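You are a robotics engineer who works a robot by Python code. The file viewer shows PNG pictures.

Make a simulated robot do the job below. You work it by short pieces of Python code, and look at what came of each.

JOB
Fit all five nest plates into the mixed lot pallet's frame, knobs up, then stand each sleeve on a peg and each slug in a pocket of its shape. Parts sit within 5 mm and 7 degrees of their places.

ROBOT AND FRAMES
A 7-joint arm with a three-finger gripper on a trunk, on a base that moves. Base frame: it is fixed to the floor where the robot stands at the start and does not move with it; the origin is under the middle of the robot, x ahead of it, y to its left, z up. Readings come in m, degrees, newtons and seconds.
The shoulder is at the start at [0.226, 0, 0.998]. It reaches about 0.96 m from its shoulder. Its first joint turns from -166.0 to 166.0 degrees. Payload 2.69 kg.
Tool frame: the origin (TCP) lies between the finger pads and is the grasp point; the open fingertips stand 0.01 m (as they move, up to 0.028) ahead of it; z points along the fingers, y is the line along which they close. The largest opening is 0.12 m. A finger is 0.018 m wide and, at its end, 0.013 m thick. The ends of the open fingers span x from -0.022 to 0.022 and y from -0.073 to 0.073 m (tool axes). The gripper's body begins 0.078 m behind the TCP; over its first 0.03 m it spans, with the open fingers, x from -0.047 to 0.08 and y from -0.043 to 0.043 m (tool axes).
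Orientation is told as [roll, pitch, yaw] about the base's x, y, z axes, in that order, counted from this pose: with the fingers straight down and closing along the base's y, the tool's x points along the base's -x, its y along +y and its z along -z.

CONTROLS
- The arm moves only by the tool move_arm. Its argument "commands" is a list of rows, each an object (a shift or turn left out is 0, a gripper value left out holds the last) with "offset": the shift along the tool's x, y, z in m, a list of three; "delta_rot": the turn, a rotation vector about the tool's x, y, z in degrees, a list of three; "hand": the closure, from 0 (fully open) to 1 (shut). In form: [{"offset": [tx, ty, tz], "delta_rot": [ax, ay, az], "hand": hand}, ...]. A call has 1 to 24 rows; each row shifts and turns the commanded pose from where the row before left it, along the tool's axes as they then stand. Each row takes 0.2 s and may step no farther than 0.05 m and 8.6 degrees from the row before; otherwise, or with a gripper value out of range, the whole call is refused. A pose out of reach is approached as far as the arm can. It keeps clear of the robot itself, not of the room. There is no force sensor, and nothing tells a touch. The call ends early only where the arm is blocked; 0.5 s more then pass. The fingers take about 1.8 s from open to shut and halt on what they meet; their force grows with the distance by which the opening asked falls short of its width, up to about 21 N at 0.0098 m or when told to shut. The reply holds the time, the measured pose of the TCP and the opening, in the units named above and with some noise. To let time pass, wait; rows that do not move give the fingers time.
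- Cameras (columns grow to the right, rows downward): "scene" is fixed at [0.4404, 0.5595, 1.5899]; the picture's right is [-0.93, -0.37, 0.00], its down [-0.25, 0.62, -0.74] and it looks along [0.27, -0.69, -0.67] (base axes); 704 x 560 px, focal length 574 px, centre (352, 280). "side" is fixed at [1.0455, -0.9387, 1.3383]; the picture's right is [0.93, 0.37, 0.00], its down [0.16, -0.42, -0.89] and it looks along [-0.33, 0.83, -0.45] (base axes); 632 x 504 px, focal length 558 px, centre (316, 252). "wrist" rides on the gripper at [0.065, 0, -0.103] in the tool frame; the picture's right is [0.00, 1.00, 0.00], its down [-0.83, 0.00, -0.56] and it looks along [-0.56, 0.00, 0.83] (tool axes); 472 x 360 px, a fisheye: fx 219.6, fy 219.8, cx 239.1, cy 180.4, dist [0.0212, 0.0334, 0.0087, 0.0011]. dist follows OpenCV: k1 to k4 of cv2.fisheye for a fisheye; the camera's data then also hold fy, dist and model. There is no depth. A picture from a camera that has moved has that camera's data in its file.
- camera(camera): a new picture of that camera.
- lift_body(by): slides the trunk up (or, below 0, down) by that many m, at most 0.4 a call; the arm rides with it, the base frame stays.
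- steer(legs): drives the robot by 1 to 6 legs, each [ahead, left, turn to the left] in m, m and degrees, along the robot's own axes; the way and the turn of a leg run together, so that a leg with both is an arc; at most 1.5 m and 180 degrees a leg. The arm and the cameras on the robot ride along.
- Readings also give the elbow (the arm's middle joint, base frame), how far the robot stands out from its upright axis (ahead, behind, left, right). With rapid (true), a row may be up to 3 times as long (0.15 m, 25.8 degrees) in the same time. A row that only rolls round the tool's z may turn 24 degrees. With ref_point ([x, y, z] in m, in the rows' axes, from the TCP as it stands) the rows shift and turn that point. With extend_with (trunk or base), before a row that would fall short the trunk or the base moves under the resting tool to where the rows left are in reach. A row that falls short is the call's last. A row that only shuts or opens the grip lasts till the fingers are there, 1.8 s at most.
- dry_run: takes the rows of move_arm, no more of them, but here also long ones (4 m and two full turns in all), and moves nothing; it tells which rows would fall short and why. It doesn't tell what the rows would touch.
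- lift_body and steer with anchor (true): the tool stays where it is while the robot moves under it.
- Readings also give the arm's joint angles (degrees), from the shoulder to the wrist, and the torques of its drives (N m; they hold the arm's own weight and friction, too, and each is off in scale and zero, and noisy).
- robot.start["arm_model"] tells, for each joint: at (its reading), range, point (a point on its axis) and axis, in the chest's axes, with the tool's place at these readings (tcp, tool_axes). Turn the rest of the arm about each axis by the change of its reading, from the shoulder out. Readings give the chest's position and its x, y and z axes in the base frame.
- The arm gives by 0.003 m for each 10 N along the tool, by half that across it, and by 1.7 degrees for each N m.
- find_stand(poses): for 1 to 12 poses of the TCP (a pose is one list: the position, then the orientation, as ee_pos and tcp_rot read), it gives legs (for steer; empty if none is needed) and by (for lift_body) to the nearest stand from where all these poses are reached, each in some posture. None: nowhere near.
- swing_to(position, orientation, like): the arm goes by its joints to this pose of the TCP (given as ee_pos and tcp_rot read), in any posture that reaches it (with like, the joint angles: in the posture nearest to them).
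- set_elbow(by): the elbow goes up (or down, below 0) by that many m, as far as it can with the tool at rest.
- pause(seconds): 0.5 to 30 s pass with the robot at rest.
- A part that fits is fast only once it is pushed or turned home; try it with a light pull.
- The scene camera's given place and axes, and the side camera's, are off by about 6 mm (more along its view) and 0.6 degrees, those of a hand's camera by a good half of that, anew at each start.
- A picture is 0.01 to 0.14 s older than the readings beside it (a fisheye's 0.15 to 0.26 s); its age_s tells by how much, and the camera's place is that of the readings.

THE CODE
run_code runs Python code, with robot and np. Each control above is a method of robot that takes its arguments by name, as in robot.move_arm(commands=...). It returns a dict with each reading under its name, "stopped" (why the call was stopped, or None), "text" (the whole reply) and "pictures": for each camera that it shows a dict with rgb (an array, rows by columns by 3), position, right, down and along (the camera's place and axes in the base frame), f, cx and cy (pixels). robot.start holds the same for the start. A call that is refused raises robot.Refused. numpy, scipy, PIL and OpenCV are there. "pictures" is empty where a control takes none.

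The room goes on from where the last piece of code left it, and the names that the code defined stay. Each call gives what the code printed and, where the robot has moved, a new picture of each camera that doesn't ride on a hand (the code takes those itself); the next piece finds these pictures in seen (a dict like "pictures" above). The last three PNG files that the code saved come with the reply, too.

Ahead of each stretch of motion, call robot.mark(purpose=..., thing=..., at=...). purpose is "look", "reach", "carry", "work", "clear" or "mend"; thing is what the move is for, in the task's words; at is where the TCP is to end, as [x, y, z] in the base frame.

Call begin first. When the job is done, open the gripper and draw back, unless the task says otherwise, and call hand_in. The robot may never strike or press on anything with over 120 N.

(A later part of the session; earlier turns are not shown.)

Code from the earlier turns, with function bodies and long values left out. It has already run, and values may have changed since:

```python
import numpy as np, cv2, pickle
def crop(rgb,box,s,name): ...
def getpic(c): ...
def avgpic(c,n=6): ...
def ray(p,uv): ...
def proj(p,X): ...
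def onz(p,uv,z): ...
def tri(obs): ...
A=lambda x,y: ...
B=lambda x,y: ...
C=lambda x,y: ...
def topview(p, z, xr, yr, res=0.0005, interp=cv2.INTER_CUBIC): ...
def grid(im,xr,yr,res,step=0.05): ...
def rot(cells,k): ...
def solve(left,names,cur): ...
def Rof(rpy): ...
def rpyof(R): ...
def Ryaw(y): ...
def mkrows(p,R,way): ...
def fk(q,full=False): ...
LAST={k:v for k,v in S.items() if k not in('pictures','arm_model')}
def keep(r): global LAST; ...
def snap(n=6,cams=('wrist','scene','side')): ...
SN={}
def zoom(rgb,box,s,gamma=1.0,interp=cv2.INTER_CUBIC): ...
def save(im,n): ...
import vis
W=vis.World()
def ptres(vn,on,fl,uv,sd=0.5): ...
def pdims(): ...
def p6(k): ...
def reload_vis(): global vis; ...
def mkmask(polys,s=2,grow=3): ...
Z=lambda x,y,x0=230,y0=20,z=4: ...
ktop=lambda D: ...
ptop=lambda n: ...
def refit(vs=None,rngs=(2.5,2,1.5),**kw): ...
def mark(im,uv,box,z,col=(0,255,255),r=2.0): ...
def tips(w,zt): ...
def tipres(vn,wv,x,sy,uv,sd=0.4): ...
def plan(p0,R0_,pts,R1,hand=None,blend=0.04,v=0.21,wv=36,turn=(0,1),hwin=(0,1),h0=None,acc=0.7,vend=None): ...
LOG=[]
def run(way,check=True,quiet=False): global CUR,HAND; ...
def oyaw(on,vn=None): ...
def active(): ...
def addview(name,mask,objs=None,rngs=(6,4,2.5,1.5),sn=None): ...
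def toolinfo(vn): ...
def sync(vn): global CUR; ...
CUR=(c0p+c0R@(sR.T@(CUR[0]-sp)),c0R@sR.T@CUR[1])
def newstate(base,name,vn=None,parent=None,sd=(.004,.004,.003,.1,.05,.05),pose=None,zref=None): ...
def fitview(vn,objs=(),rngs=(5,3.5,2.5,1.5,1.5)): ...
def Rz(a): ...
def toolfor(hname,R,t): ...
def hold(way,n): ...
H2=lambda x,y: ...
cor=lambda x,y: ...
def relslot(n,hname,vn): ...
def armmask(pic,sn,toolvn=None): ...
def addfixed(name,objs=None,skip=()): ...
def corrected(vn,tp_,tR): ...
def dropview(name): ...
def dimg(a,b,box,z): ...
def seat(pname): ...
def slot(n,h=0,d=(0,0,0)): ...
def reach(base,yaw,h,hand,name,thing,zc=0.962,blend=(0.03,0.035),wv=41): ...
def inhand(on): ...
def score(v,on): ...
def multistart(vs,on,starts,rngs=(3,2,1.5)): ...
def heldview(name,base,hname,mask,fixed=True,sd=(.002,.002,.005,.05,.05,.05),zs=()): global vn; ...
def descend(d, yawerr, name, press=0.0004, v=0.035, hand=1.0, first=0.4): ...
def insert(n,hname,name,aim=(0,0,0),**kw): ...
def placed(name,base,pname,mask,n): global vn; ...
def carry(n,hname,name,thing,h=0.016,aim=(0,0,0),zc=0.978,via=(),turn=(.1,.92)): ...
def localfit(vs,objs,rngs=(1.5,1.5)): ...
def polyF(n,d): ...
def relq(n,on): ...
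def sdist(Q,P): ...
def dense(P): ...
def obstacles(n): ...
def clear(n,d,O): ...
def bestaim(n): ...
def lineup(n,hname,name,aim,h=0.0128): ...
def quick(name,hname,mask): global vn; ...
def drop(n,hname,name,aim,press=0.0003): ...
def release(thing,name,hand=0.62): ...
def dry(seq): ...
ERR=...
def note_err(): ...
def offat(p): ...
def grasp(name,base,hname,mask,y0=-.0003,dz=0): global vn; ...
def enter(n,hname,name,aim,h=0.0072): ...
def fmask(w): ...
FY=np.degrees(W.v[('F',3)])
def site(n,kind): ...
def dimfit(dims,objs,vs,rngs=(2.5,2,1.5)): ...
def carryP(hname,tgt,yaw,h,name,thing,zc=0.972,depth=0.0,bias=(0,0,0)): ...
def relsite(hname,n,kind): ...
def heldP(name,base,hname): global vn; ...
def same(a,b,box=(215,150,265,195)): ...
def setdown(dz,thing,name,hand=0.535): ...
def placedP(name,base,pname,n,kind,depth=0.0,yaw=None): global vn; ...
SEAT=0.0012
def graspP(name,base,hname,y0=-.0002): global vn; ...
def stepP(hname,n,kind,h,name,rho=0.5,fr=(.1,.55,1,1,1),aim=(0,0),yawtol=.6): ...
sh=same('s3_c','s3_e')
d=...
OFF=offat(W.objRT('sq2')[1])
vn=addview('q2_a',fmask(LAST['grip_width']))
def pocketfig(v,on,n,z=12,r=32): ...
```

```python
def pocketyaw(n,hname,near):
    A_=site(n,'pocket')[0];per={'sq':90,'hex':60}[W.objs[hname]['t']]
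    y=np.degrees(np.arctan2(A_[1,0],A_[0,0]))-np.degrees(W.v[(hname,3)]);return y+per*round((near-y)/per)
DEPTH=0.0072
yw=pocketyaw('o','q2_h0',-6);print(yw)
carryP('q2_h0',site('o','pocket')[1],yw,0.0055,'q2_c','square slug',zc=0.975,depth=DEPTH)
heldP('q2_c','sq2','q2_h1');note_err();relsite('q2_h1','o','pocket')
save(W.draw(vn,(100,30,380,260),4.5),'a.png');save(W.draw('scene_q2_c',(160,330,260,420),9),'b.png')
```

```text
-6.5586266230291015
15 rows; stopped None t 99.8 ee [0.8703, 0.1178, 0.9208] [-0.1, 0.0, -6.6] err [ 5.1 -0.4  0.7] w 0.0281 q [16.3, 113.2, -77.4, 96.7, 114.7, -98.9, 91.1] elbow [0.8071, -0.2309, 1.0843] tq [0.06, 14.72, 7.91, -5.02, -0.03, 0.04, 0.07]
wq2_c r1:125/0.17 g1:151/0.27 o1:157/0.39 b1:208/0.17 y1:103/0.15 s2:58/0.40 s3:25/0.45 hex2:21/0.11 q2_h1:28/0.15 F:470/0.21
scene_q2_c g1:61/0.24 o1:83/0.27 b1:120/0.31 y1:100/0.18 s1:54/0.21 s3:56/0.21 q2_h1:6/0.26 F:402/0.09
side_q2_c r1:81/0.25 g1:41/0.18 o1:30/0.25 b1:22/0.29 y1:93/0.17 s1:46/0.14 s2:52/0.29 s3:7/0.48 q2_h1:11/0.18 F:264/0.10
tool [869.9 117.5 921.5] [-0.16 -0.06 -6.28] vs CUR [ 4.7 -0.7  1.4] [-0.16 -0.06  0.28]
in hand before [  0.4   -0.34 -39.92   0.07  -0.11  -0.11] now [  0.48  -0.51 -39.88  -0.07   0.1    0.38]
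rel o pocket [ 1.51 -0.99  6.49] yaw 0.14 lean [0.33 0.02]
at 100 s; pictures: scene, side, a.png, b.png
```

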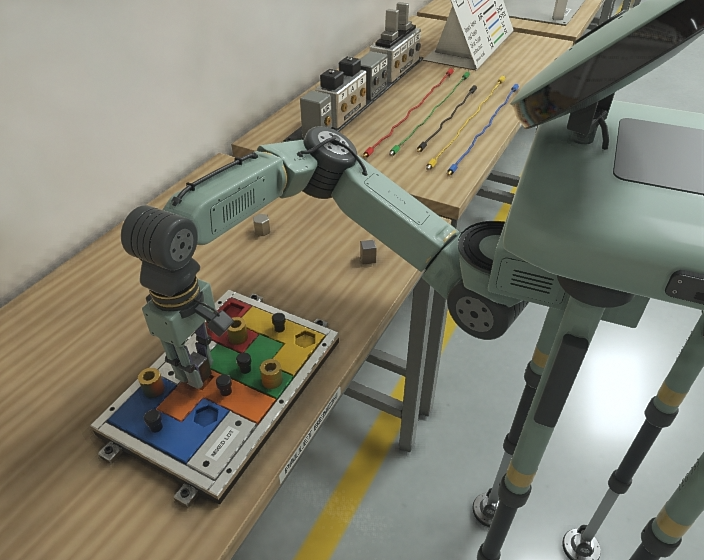

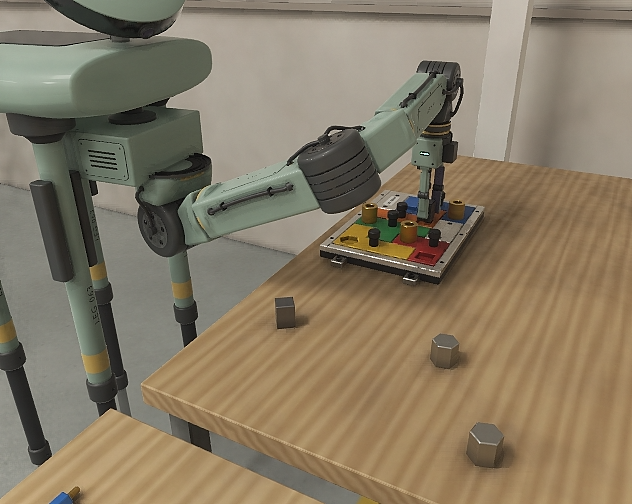

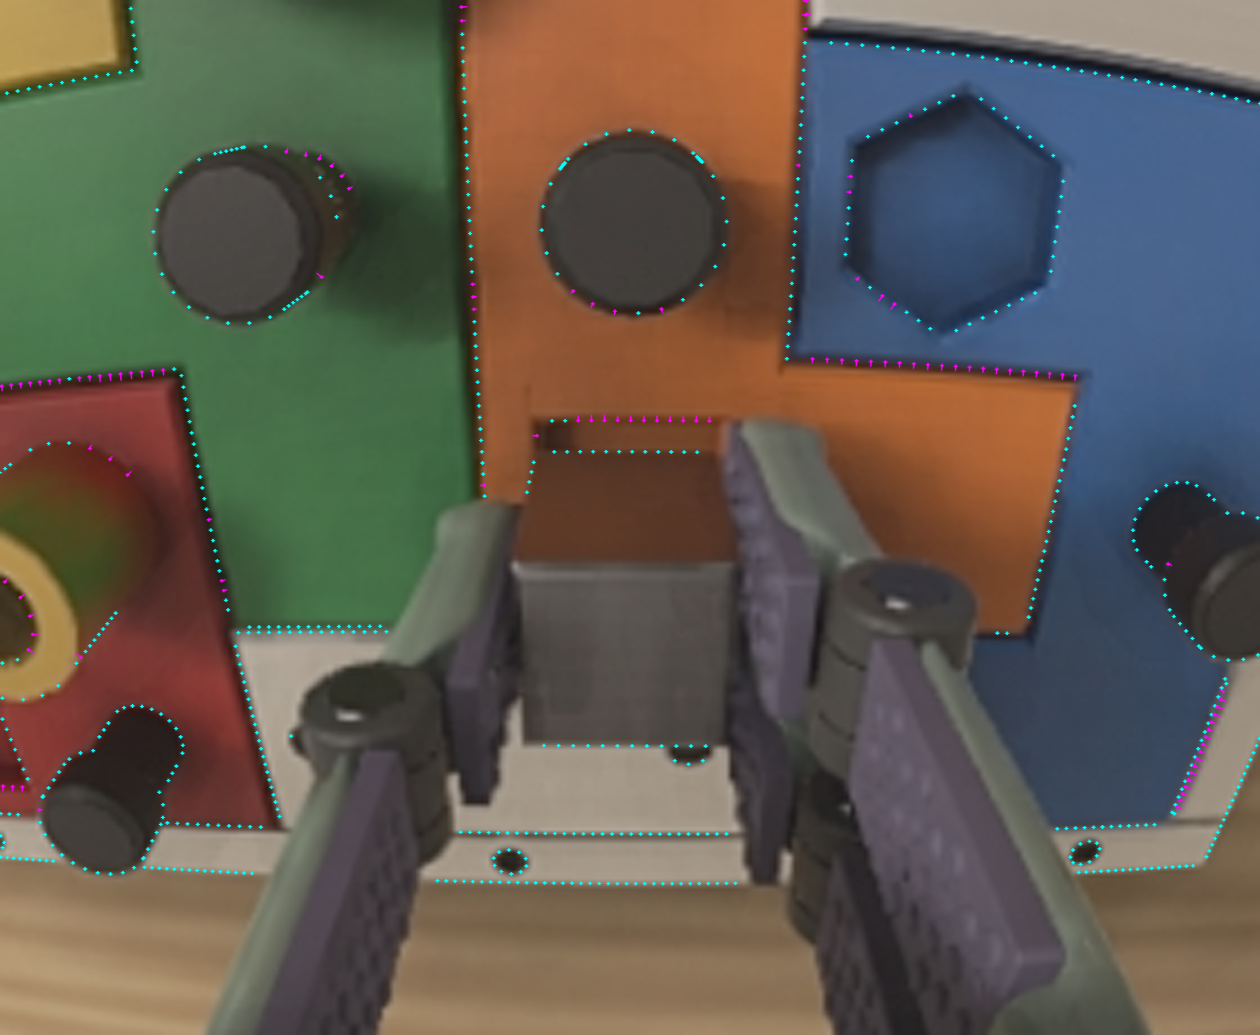

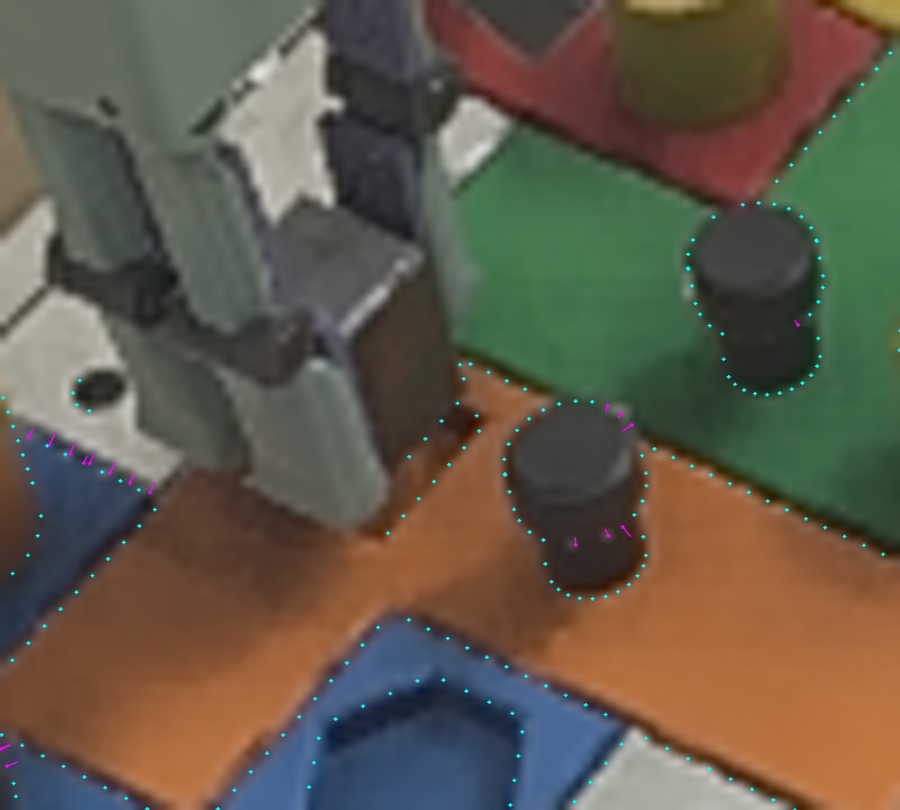

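```python
d,_=stepP('q2_h1','o','pocket',SEAT-0.003,'q2_e',fr=(.1,.45,1,1,1));sh=same('q2_c','q2_e');print('part shift',sh)
save(W.draw(vn,(150,70,330,230),6.5),'a.png')
```

```text
rel o pocket [ 1.51 -0.99  6.49] yaw 0.14 lean [0.33 0.02]
5 rows; stopped None t 100.9 ee [0.8702, 0.1184, 0.9135] [-0.1, 0.0, -6.6] err [ 5.9 -0.5  1.5] w 0.0281 q [16.2, 112.5, -77.8, 97.4, 114.2, -98.3, 91.6] elbow [0.8059, -0.232, 1.0843] tq [0.25, 15.23, 8.54, -4.51, -0.13, 0.17, 0.16]
wq2_e r1:126/0.22 g1:148/0.24 o1:156/0.39 b1:215/0.18 y1:96/0.14 s2:65/0.42 s3:28/0.43 hex2:20/0.15 q2_h1:19/0.08 F:445/0.19
tool [868.8 118.3 913.5] [-0.12  0.01 -6.3 ] vs CUR [ 4.5 -0.5  1.5] [-0.12  0.01  0.26]
rel o pocket [ 0.42 -0.12 -1.5 ] yaw 0.12 lean [ 0.39 -0.02]
part shift [0.05 0.58]
at 101 s; pictures: scene, side, a.png
```

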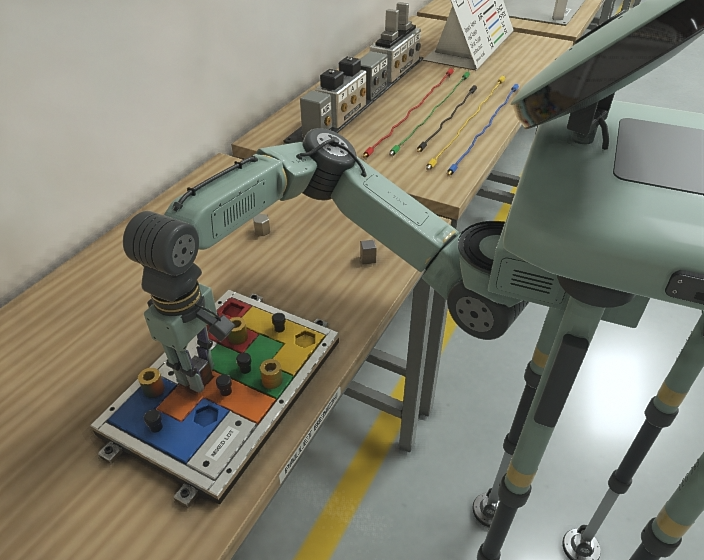

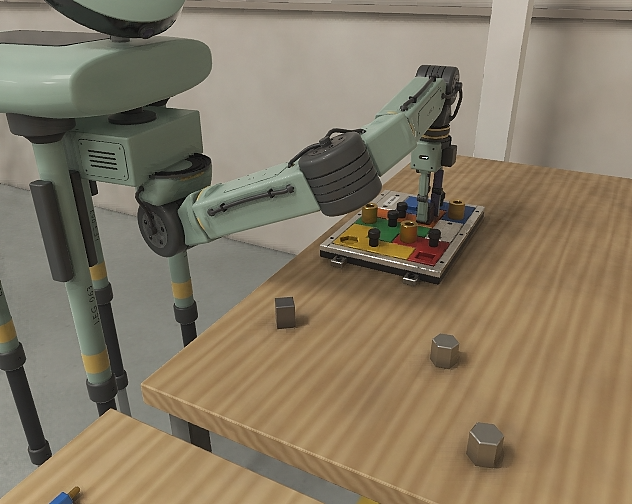

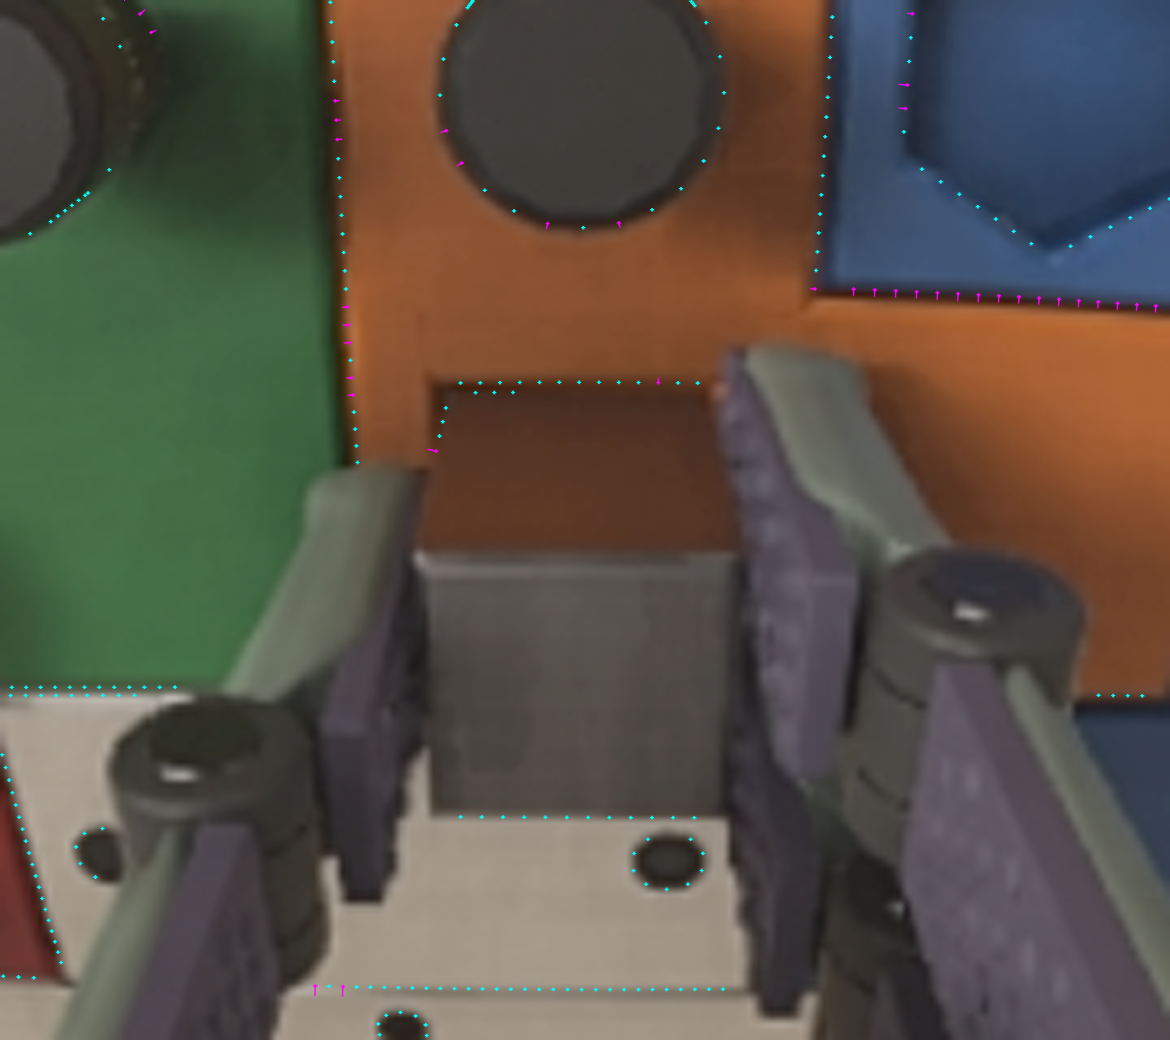

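```python
note_err()
d,_=stepP('q2_h1','o','pocket',SEAT-DEPTH,'q2_d',fr=(.5,1,1,1));print('part shift',same('q2_c','q2_d'))
assert d[2]<-0.003
release('square slug','q2_o',0.57)
for v in('q2_e','q2_d'): dropview(v)
placedP('q2_o','sq2','q2','o','pocket',depth=-d[2],yaw=FY)
save(W.draw(vn,(150,70,330,230),6.5),'a.png');save(W.draw('scene_q2_o',(160,330,260,420),9),'b.png')
```

```text
rel o pocket [ 0.42 -0.12 -1.5 ] yaw 0.12 lean [ 0.39 -0.02]
4 rows; stopped None t 101.8 ee [0.8691, 0.1177, 0.9091] [-0.1, 0.0, -6.6] err [ 4.7 -1.1  1.3] w 0.0281 q [16.4, 112.2, -78.0, 98.1, 113.9, -98.0, 91.9] elbow [0.8081, -0.2303, 1.079] tq [-0.22, 15.47, 8.83, -4.7, -0.02, 0.09, 0.16]
wq2_d r1:125/0.18 g1:144/0.27 o1:152/0.46 b1:216/0.19 y1:94/0.12 s2:59/0.43 s3:26/0.44 hex2:20/0.10 q2_h1:15/0.10 F:435/0.22
tool [867.6 117.8 909.9] [-0.15 -0.05 -6.29] vs CUR [ 3.1 -1.   2.2] [-0.15 -0.05  0.27]
rel o pocket [-0.83 -0.66 -5.07] yaw 0.12 lean [0.34 0.02]
part shift [-0.21  0.44]
1 rows; stopped None t 102.6 ee [0.869, 0.1177, 0.9093] [-0.1, 0.0, -7.2] err [ 4.6 -1.1  1.5] w 0.0514 q [16.4, 112.2, -78.0, 98.1, 113.9, -98.0, 92.4] elbow [0.8069, -0.2319, 1.0823] tq [0.0, 14.58, 7.55, -4.68, -0.21, 0.22, 0.11]
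wq2_o r1:118/0.22 g1:136/0.31 o1:156/0.49 b1:211/0.20 y1:96/0.18 s1:24/0.35 s2:61/0.65 s3:27/0.41 hex2:21/0.14 F:430/0.22 q2:50/0.09
rel o pocket [-0.92 -0.51 -7.14] yaw -0.57 lean [-0.37  0.22]
at 103 s; pictures: scene, side, a.png, b.png
```

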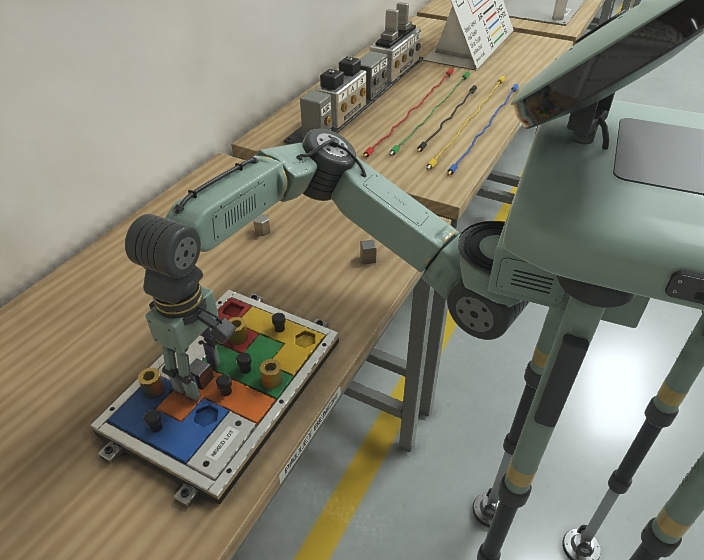

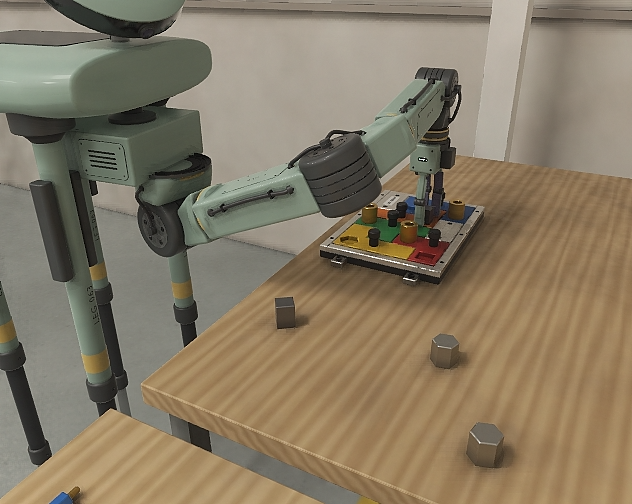

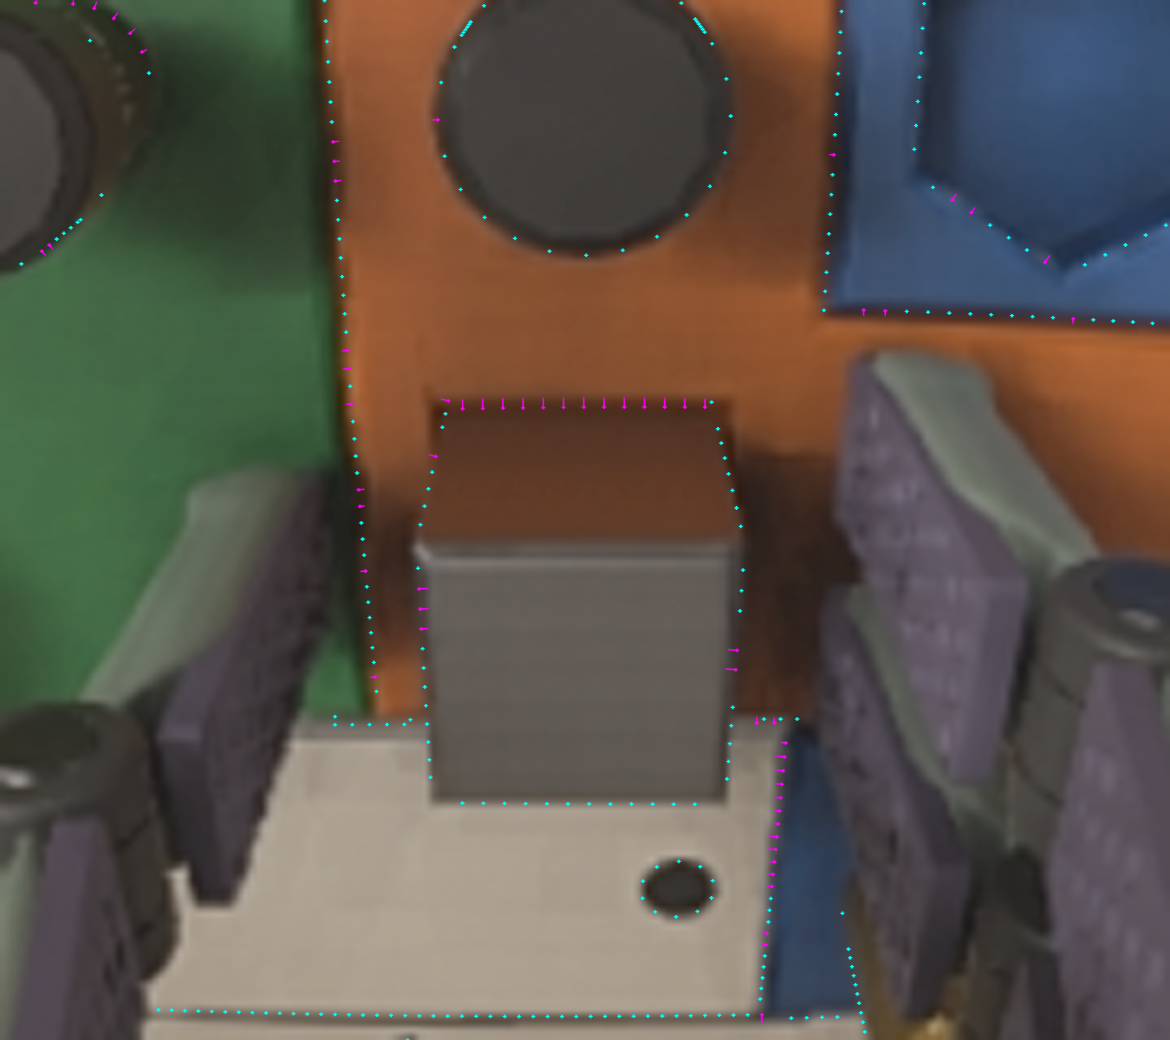

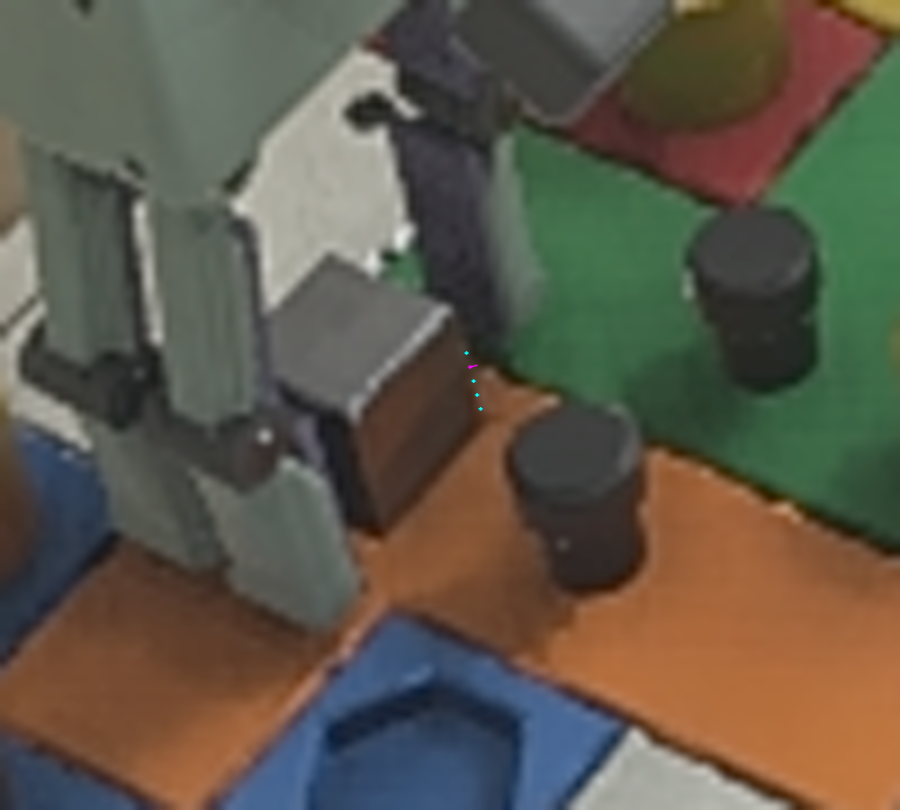

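```python
DEPTH=0.008
k=W.objRT('sq1')[1];s=site('r','pocket')[1]
dry([(*CUR[0][:2],.965,-6.5),(k[0],k[1],.965,29.7),(k[0],k[1],.89,29.7),(k[0],k[1],.975,29.7),(s[0],s[1],.975,83.6),(s[0],s[1],.908,83.6)])
OFF=offat(k);print(OFF)
r=reach('sq1',oyaw('sq1'),0.0425,0.57,'q1_a','square slug',zc=0.967,blend=(0.024,0.035))
vn=addview('q1_a',fmask(LAST['grip_width']));W.stats([vn]);toolinfo(vn);inhand('sq1');note_err()
save(W.draw(vn,(0,0,472,290),3),'a.png')
```

```text
every row is in reach
[ 0.00086366 -0.00011853  0.00020869]
17 rows; stopped None t 106.1 ee [0.7373, -0.2855, 0.892] [-0.1, -0.2, 29.7] err [-0.6 -0.2  1.4] w 0.0514 q [96.7, 104.7, -59.1, 135.3, 122.5, -99.6, 15.5] elbow [0.4681, -0.5169, 1.048] tq [0.05, 9.77, 6.09, -5.58, -0.02, 0.14, 0.16]
wq1_a o1:3/0.11 b1:7/0.24 y1:35/0.32 s3:51/0.37 hex1:34/0.16 sq1:60/0.13 F:146/0.13
tool [ 738.  -286.7  892.4] [-0.05 -0.15 29.95] vs CUR [ 0.2 -1.4  1.7] [-0.05 -0.15 -0.07]
sq1 under hand [  1.14   0.78 -44.04] [0.05 0.15 0.07]
at 106 s; pictures: scene, side, a.png
```

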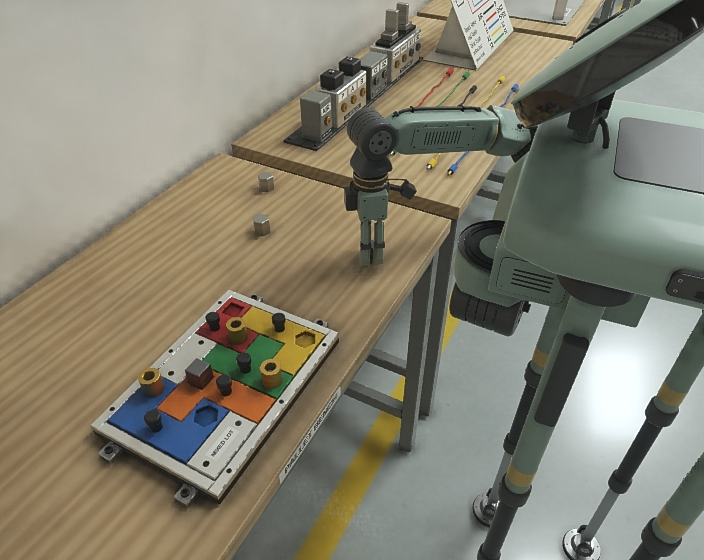

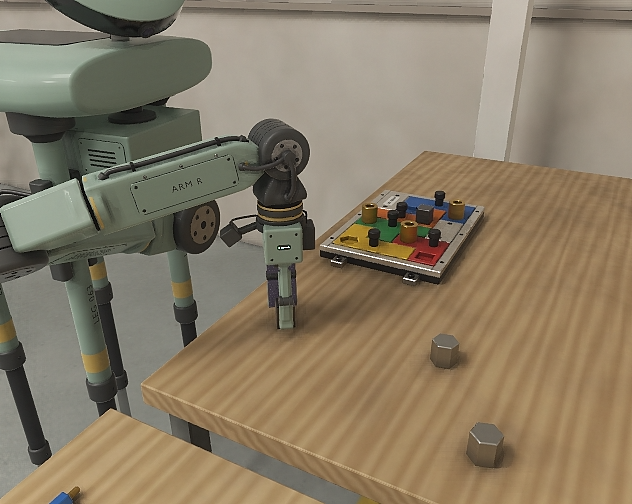

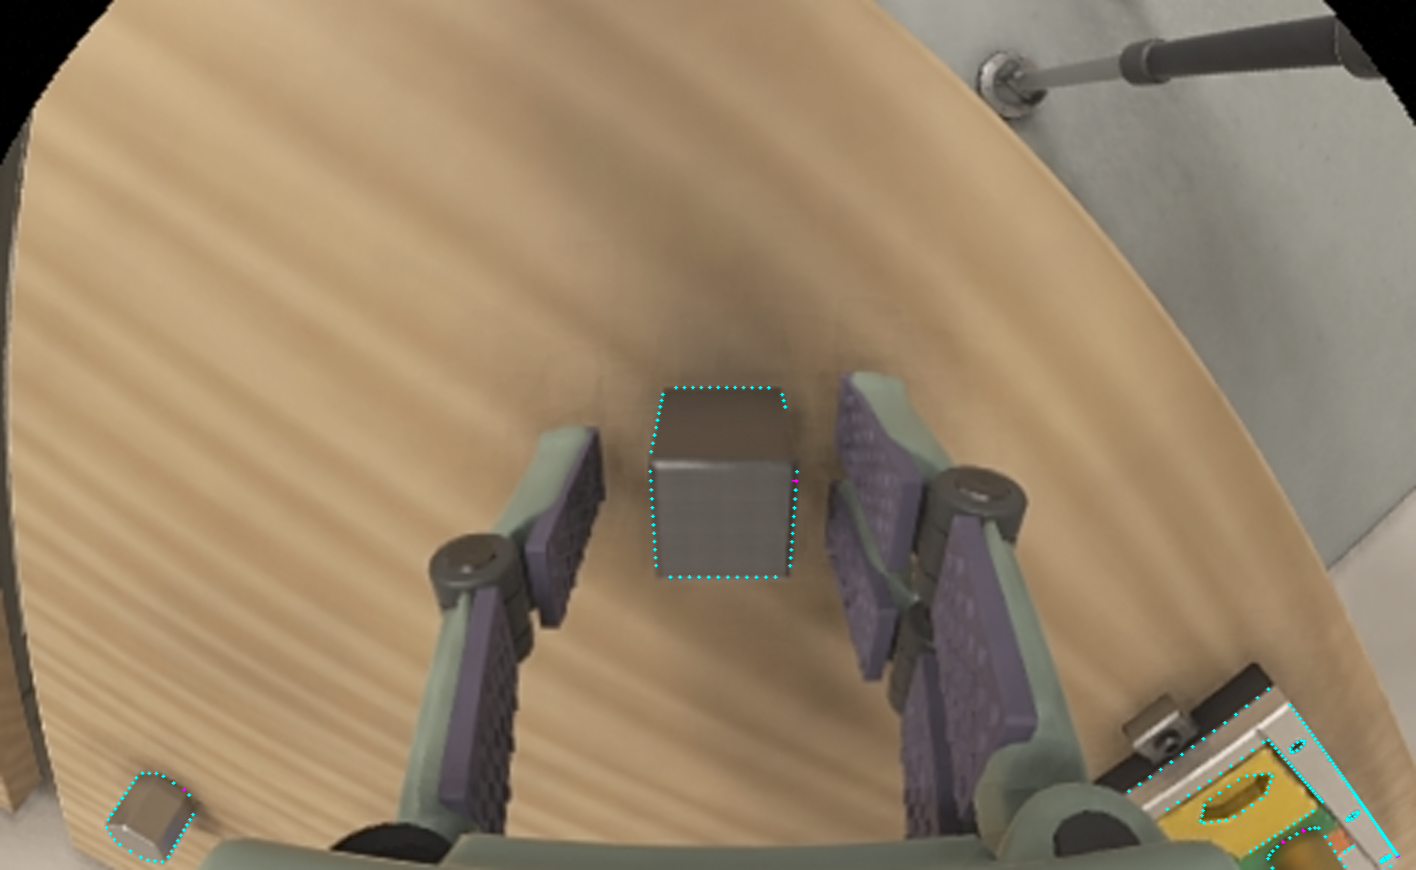

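```python
graspP('q1_g','sq1','q1_h0',y0=-.0003);save(W.draw(vn,(170,100,310,240),5),'b.png')
assert 0.026<LAST['grip_width']<0.030
yw=pocketyaw('r','q1_h0',84);print(yw)
carryP('q1_h0',site('r','pocket')[1],yw,0.0055,'q1_c','square slug',zc=0.972,depth=DEPTH)
heldP('q1_c','sq1','q1_h1');note_err();relsite('q1_h1','r','pocket')
save(W.draw(vn,(100,30,380,260),4.5),'a.png')
```

```text
2 rows; stopped None t 107.3 ee [0.7373, -0.2855, 0.8922] [-0.1, -0.2, 29.7] err [-0.6 -0.2  1.6] w 0.028 q [96.6, 104.6, -59.1, 135.3, 122.5, -99.6, 15.5] elbow [0.4681, -0.5169, 1.048] tq [0.24, 9.74, 5.56, -5.43, -0.27, 0.05, 0.12]
wq1_g o1:3/0.08 b1:6/0.29 y1:35/0.34 s3:52/0.34 hex1:34/0.11 F:146/0.11 q1_h0:29/0.02
in hand [  1.03  -0.48 -44.03   0.04   0.07   0.14]
83.51774187152681
15 rows; stopped None t 110.4 ee [0.9006, -0.04, 0.9243] [0.1, -0.2, 83.3] err [ 1.6 -2.6  0.9] w 0.028 q [40.1, 111.1, -71.7, 105.2, 115.7, -100.8, -12.6] elbow [0.7553, -0.3596, 1.0767] tq [0.25, 14.54, 7.93, -4.63, -0.06, 0.15, 0.03]
wq1_c r1:57/0.16 g1:31/0.19 o1:12/0.28 y1:158/0.07 s3:56/0.24 q1_h1:29/0.07 q2:3/0.23 F:294/0.20
scene_q1_c r1:56/0.23 g1:80/0.21 o1:84/0.25 b1:121/0.29 y1:105/0.16 s1:54/0.15 s2:54/0.27 s3:56/0.24 q1_h1:5/0.15 q2:26/0.09 F:502/0.09
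side_q1_c r1:25/0.23 g1:40/0.19 o1:4/0.46 b1:3/0.11 y1:93/0.15 s1:25/0.19 s2:8/0.23 s3:21/0.29 q1_h1:11/0.05 F:215/0.11
tool [900.3 -39.7 923.4] [ 0.08 -0.03 83.58] vs CUR [ 1.3 -2.3  0. ] [ 0.08 -0.03  0.06]
in hand before [  1.03  -0.48 -44.03   0.04   0.07   0.14] now [  1.07  -0.56 -43.94  -0.07   0.11   0.16]
rel r pocket [-0.91 -1.89  4.59] yaw -0.05 lean [0.21 0.11]
at 110 s; pictures: scene, side, b.png, a.png
```

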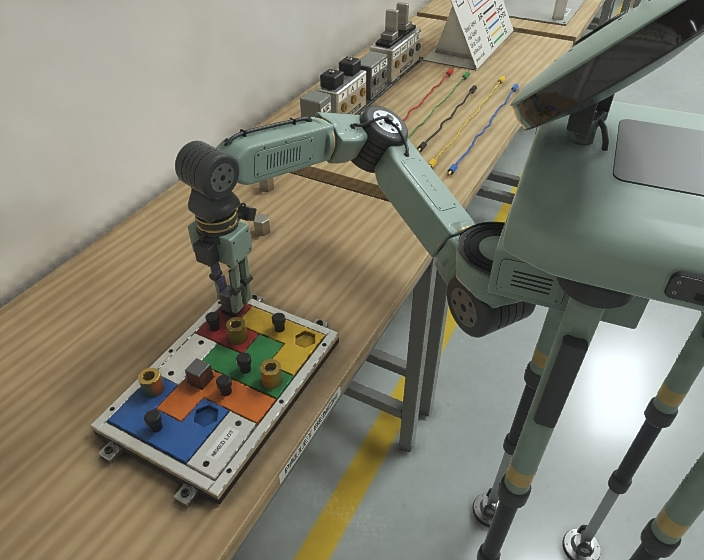

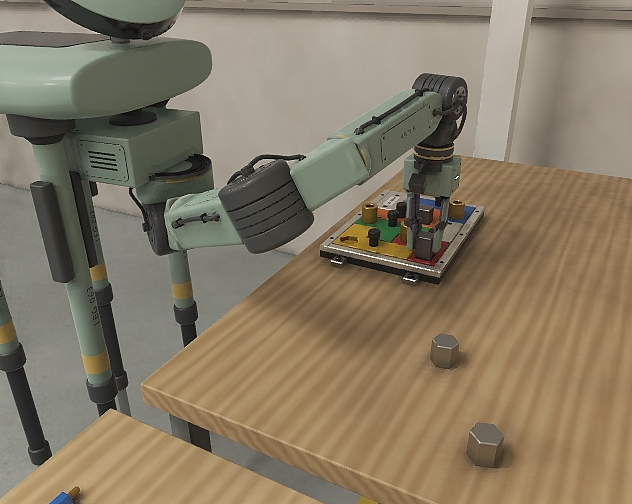

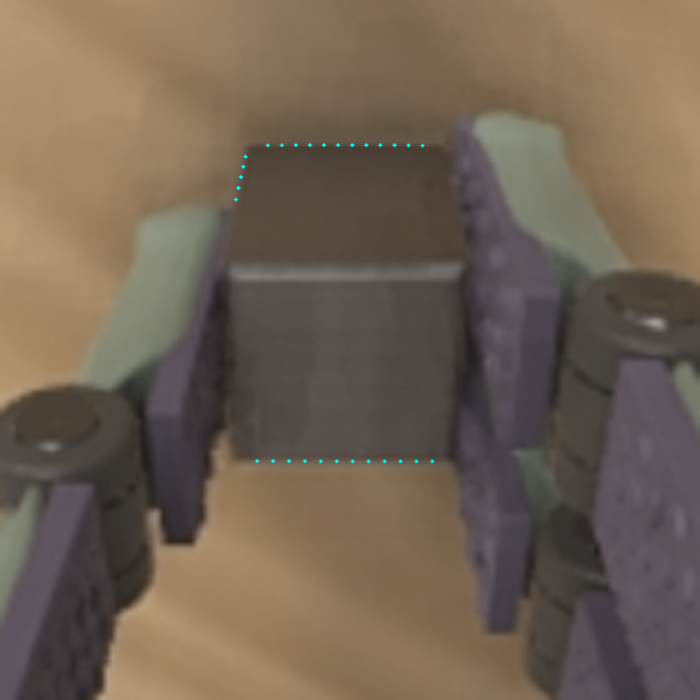

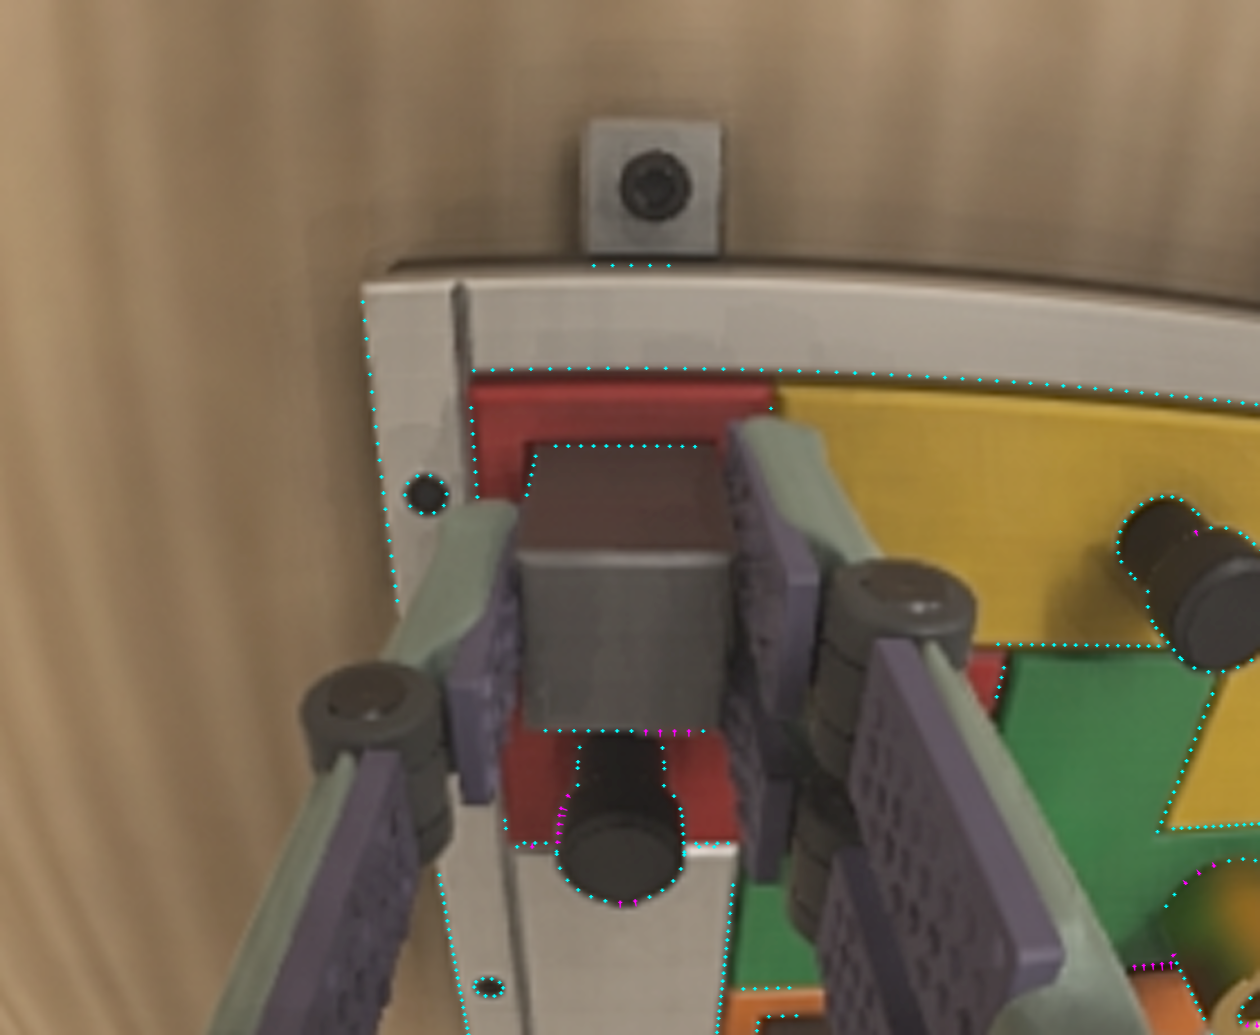

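```python
d,_=stepP('q1_h1','r','pocket',SEAT-0.003,'q1_e',fr=(.1,.45,1,1,1))
print(same('q1_c','q1_e'))
save(zoom(SN['q1_e']['wrist']['rgb'],2) if False else SN['q1_e']['wrist']['rgb'],'w.png')
```

```text
rel r pocket [-0.91 -1.89  4.59] yaw -0.05 lean [0.21 0.11]
5 rows; stopped None t 111.5 ee [0.9022, -0.0379, 0.9189] [0.0, -0.2, 83.3] err [ 2.8 -1.5  2.4] w 0.028 q [40.2, 111.3, -72.6, 105.7, 115.6, -99.6, -12.6] elbow [0.7563, -0.3592, 1.0762] tq [0.34, 13.0, 7.06, -5.28, -0.14, -0.07, 0.2]
wq1_e r1:74/0.26 g1:30/0.25 o1:11/0.19 y1:162/0.14 s3:54/0.29 q1_h1:29/0.12 F:297/0.16
tool [900.3 -38.3 918.3] [-0.02 -0.09 83.59] vs CUR [ 0.9 -1.9  1.7] [-0.02 -0.09  0.07]
rel r pocket [-0.8  -0.44 -0.57] yaw -0.04 lean [0.1  0.06]
[0.13 0.2 ]
at 112 s; pictures: scene, side, w.png
```

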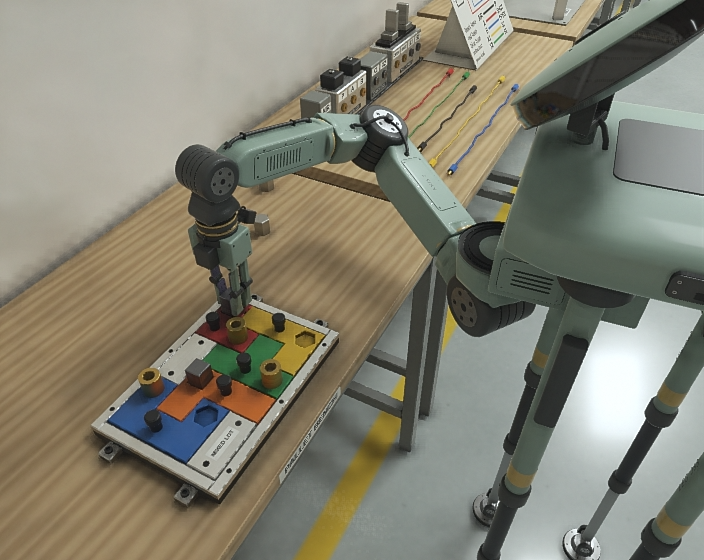

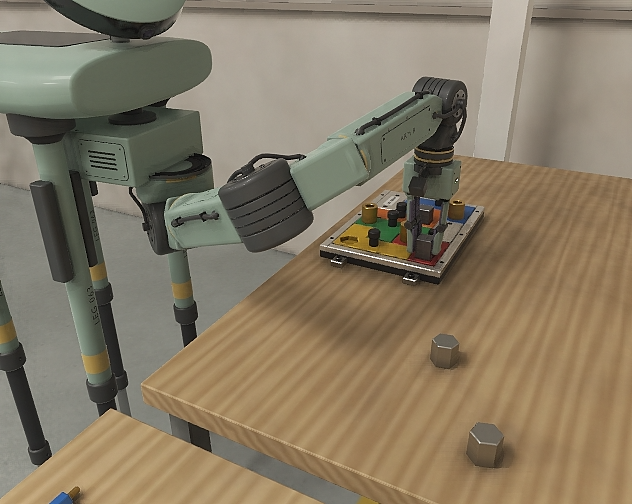

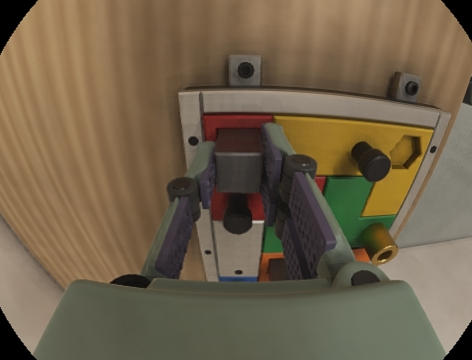

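```python
for c,l in LOG[-8:]:
    print(np.round(c[0],4),l['ee_pos'],l['joint torques'],l['grip_width'])
from PIL import Image
a=SN['q1_e']['wrist']['rgb'][100:240,180:310];b=SN['q1_c']['wrist']['rgb'][100:240,180:310]
im=np.hstack([cv2.resize(x,None,fx=5,fy=5,interpolation=cv2.INTER_CUBIC) for x in (b,a)])
Image.fromarray(im.astype(np.uint8)).save('w2.png')
a=SN['q1_e']['side']['rgb'][200:290,380:470];b=SN['q1_e']['scene']['rgb'][260:350,190:280]
im=np.hstack([cv2.resize(x,None,fx=7,fy=7,interpolation=cv2.INTER_CUBIC) for x in (b,a)])
Image.fromarray(im.astype(np.uint8)).save('w3.png')
print(ERR[-6:])
```

```text
[0.8652 0.1182 0.9201] [0.8703, 0.1178, 0.9208] [0.06, 14.72, 7.91, -5.02, -0.03, 0.04, 0.07] 0.0281
[0.8643 0.1189 0.912 ] [0.8702, 0.1184, 0.9135] [0.25, 15.23, 8.54, -4.51, -0.13, 0.17, 0.16] 0.0281
[0.8644 0.1188 0.9078] [0.8691, 0.1177, 0.9091] [-0.22, 15.47, 8.83, -4.7, -0.02, 0.09, 0.16] 0.0281
[0.8644 0.1188 0.9078] [0.869, 0.1177, 0.9093] [0.0, 14.58, 7.55, -4.68, -0.21, 0.22, 0.11] 0.0514
[ 0.7379 -0.2853  0.8906] [0.7373, -0.2855, 0.892] [0.05, 9.77, 6.09, -5.58, -0.02, 0.14, 0.16] 0.0514
[ 0.7379 -0.2853  0.8906] [0.7373, -0.2855, 0.8922] [0.24, 9.74, 5.56, -5.43, -0.27, 0.05, 0.12] 0.028
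[ 0.899  -0.0374  0.9234] [0.9006, -0.04, 0.9243] [0.25, 14.54, 7.93, -4.63, -0.06, 0.15, 0.03] 0.028
[ 0.8994 -0.0364  0.9165] [0.9022, -0.0379, 0.9189] [0.34, 13.0, 7.06, -5.28, -0.14, -0.07, 0.2] 0.028
[((np.float64(0.759668162526585), np.float64(0.07864782144997358), np.float64(0.9259159636860801)), (np.float64(3.4403454535788525), np.float64(0.6423025391026904), np.float64(0.6248489068607643))), ((np.float64(0.7105161957701966), np.float64(-0.1465372047444352), np.float64(0.8890491473282292)), (np.float64(1.1627613868061548), np.float64(0.01508677319092544), np.float64(-0.8346252631576956))), ((np.float64(0.8652053902625191), np.float64(0.11818820487597718), np.float64(0.9201120231731622)), (np.float64(4.675803274718393), np.float64(-0.7013654345742332), np.float64(1.375614258794844))), ((np.float64(0.8643332130050491), np.float64(0.11885600887375615), np.float64(0.9120117828647424)), (np.float64(4.501538816146566), np.float64(-0.5346053532839373), np.float64(1.4890190821547078))), ((np.float64(0.7378648883926401), np.float64(-0.2853037212558194), np.float64(0.8906143568059915)), (np.float64(0.15216917639759853), np.float64(-1.3876995510614387), np.float64(1.74197108015961))), ((np.float64(0.8989627151584261), np.float64(-0.037386432318522705), np.float64(0.9234206148498331)), (np.float64(1.3257649703904972), np.float64(-2.328389552955744), np.float64(0.0037385419375812745)))]
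at 112 s; pictures: w2.png, w3.png
```

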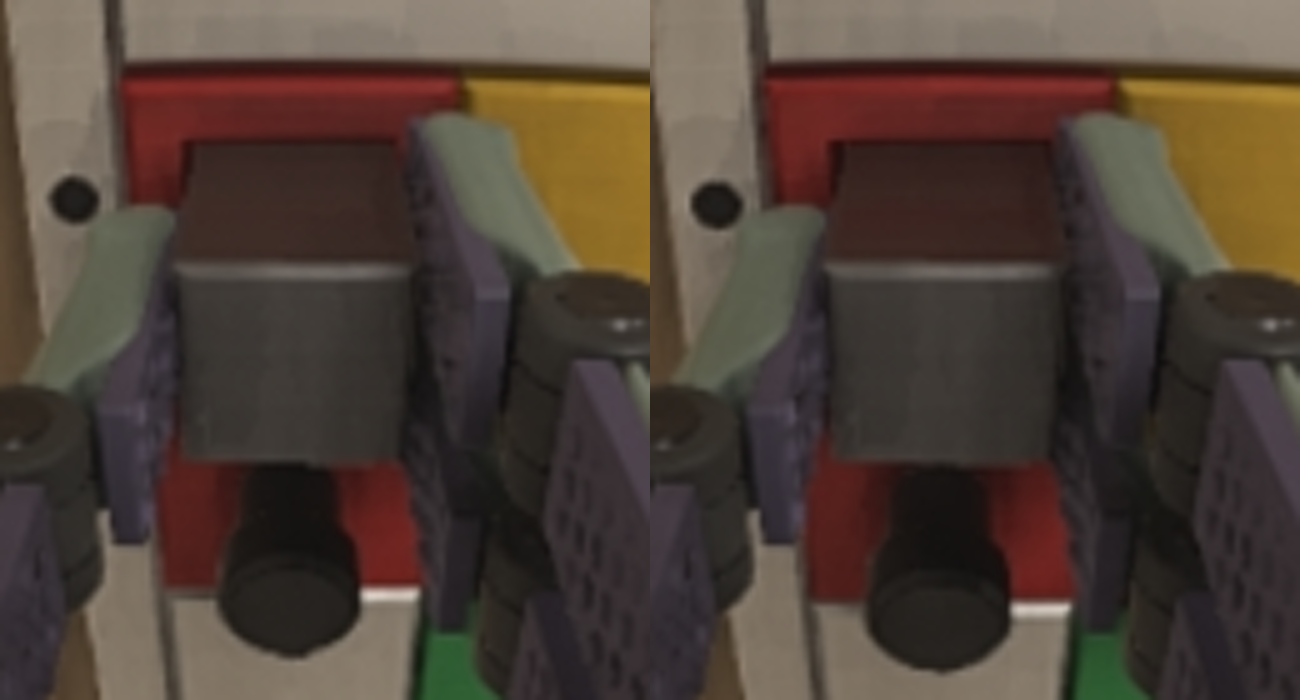

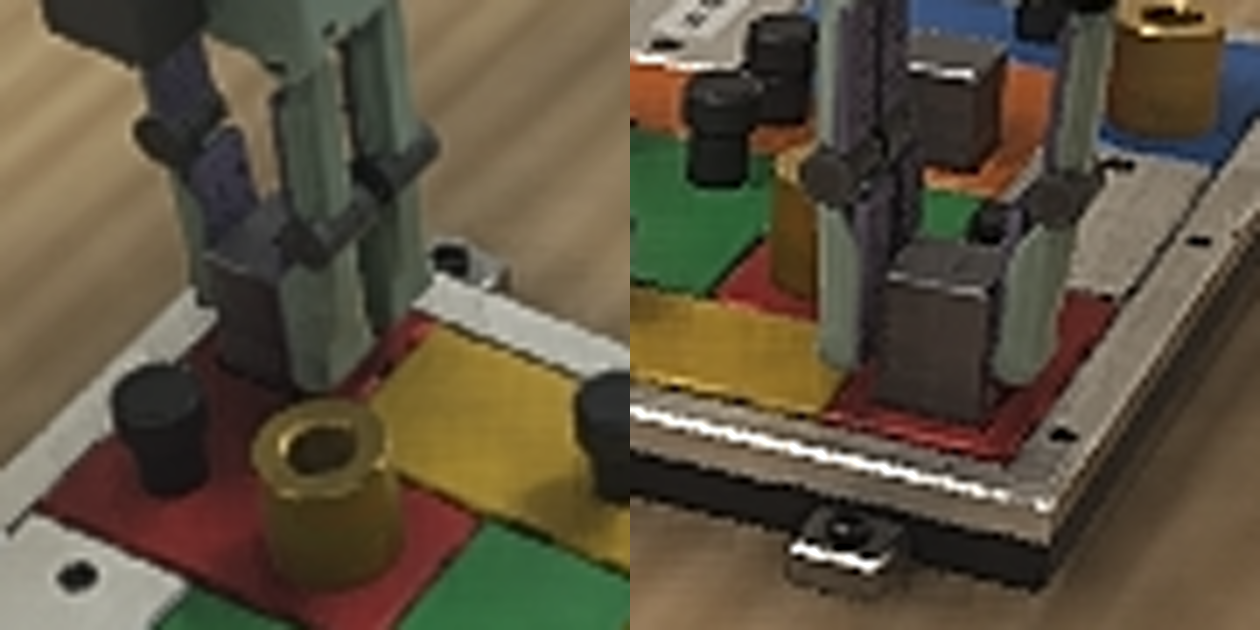

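```python
note_err()
d,_=stepP('q1_h1','r','pocket',SEAT-0.0045,'q1_e2',rho=0.9,fr=(.0,.4,1,1,1))
print(same('q1_c','q1_e2'))
```

```text
rel r pocket [-0.8  -0.44 -0.57] yaw -0.04 lean [0.1  0.06]
5 rows; stopped None t 112.6 ee [0.9027, -0.038, 0.9146] [0.1, -0.2, 83.3] err [ 2.6 -1.9  0.7] w 0.028 q [40.0, 110.9, -73.0, 105.7, 115.2, -99.5, -12.7] elbow [0.7577, -0.3596, 1.0771] tq [-0.14, 13.52, 7.39, -4.58, -0.21, 0.18, 0.15]
wq1_e2 r1:76/0.23 g1:32/0.25 o1:11/0.37 y1:166/0.13 s3:51/0.24 q1_h1:16/0.18 F:299/0.22
tool [901.9 -38.  915. ] [ 0.06 -0.05 83.58] vs CUR [ 1.8 -1.9  1.1] [ 0.06 -0.05  0.06]
rel r pocket [ 0.77 -0.16 -3.81] yaw -0.04 lean [0.19 0.09]
[0.17 0.33]
at 113 s; pictures: scene, side
```

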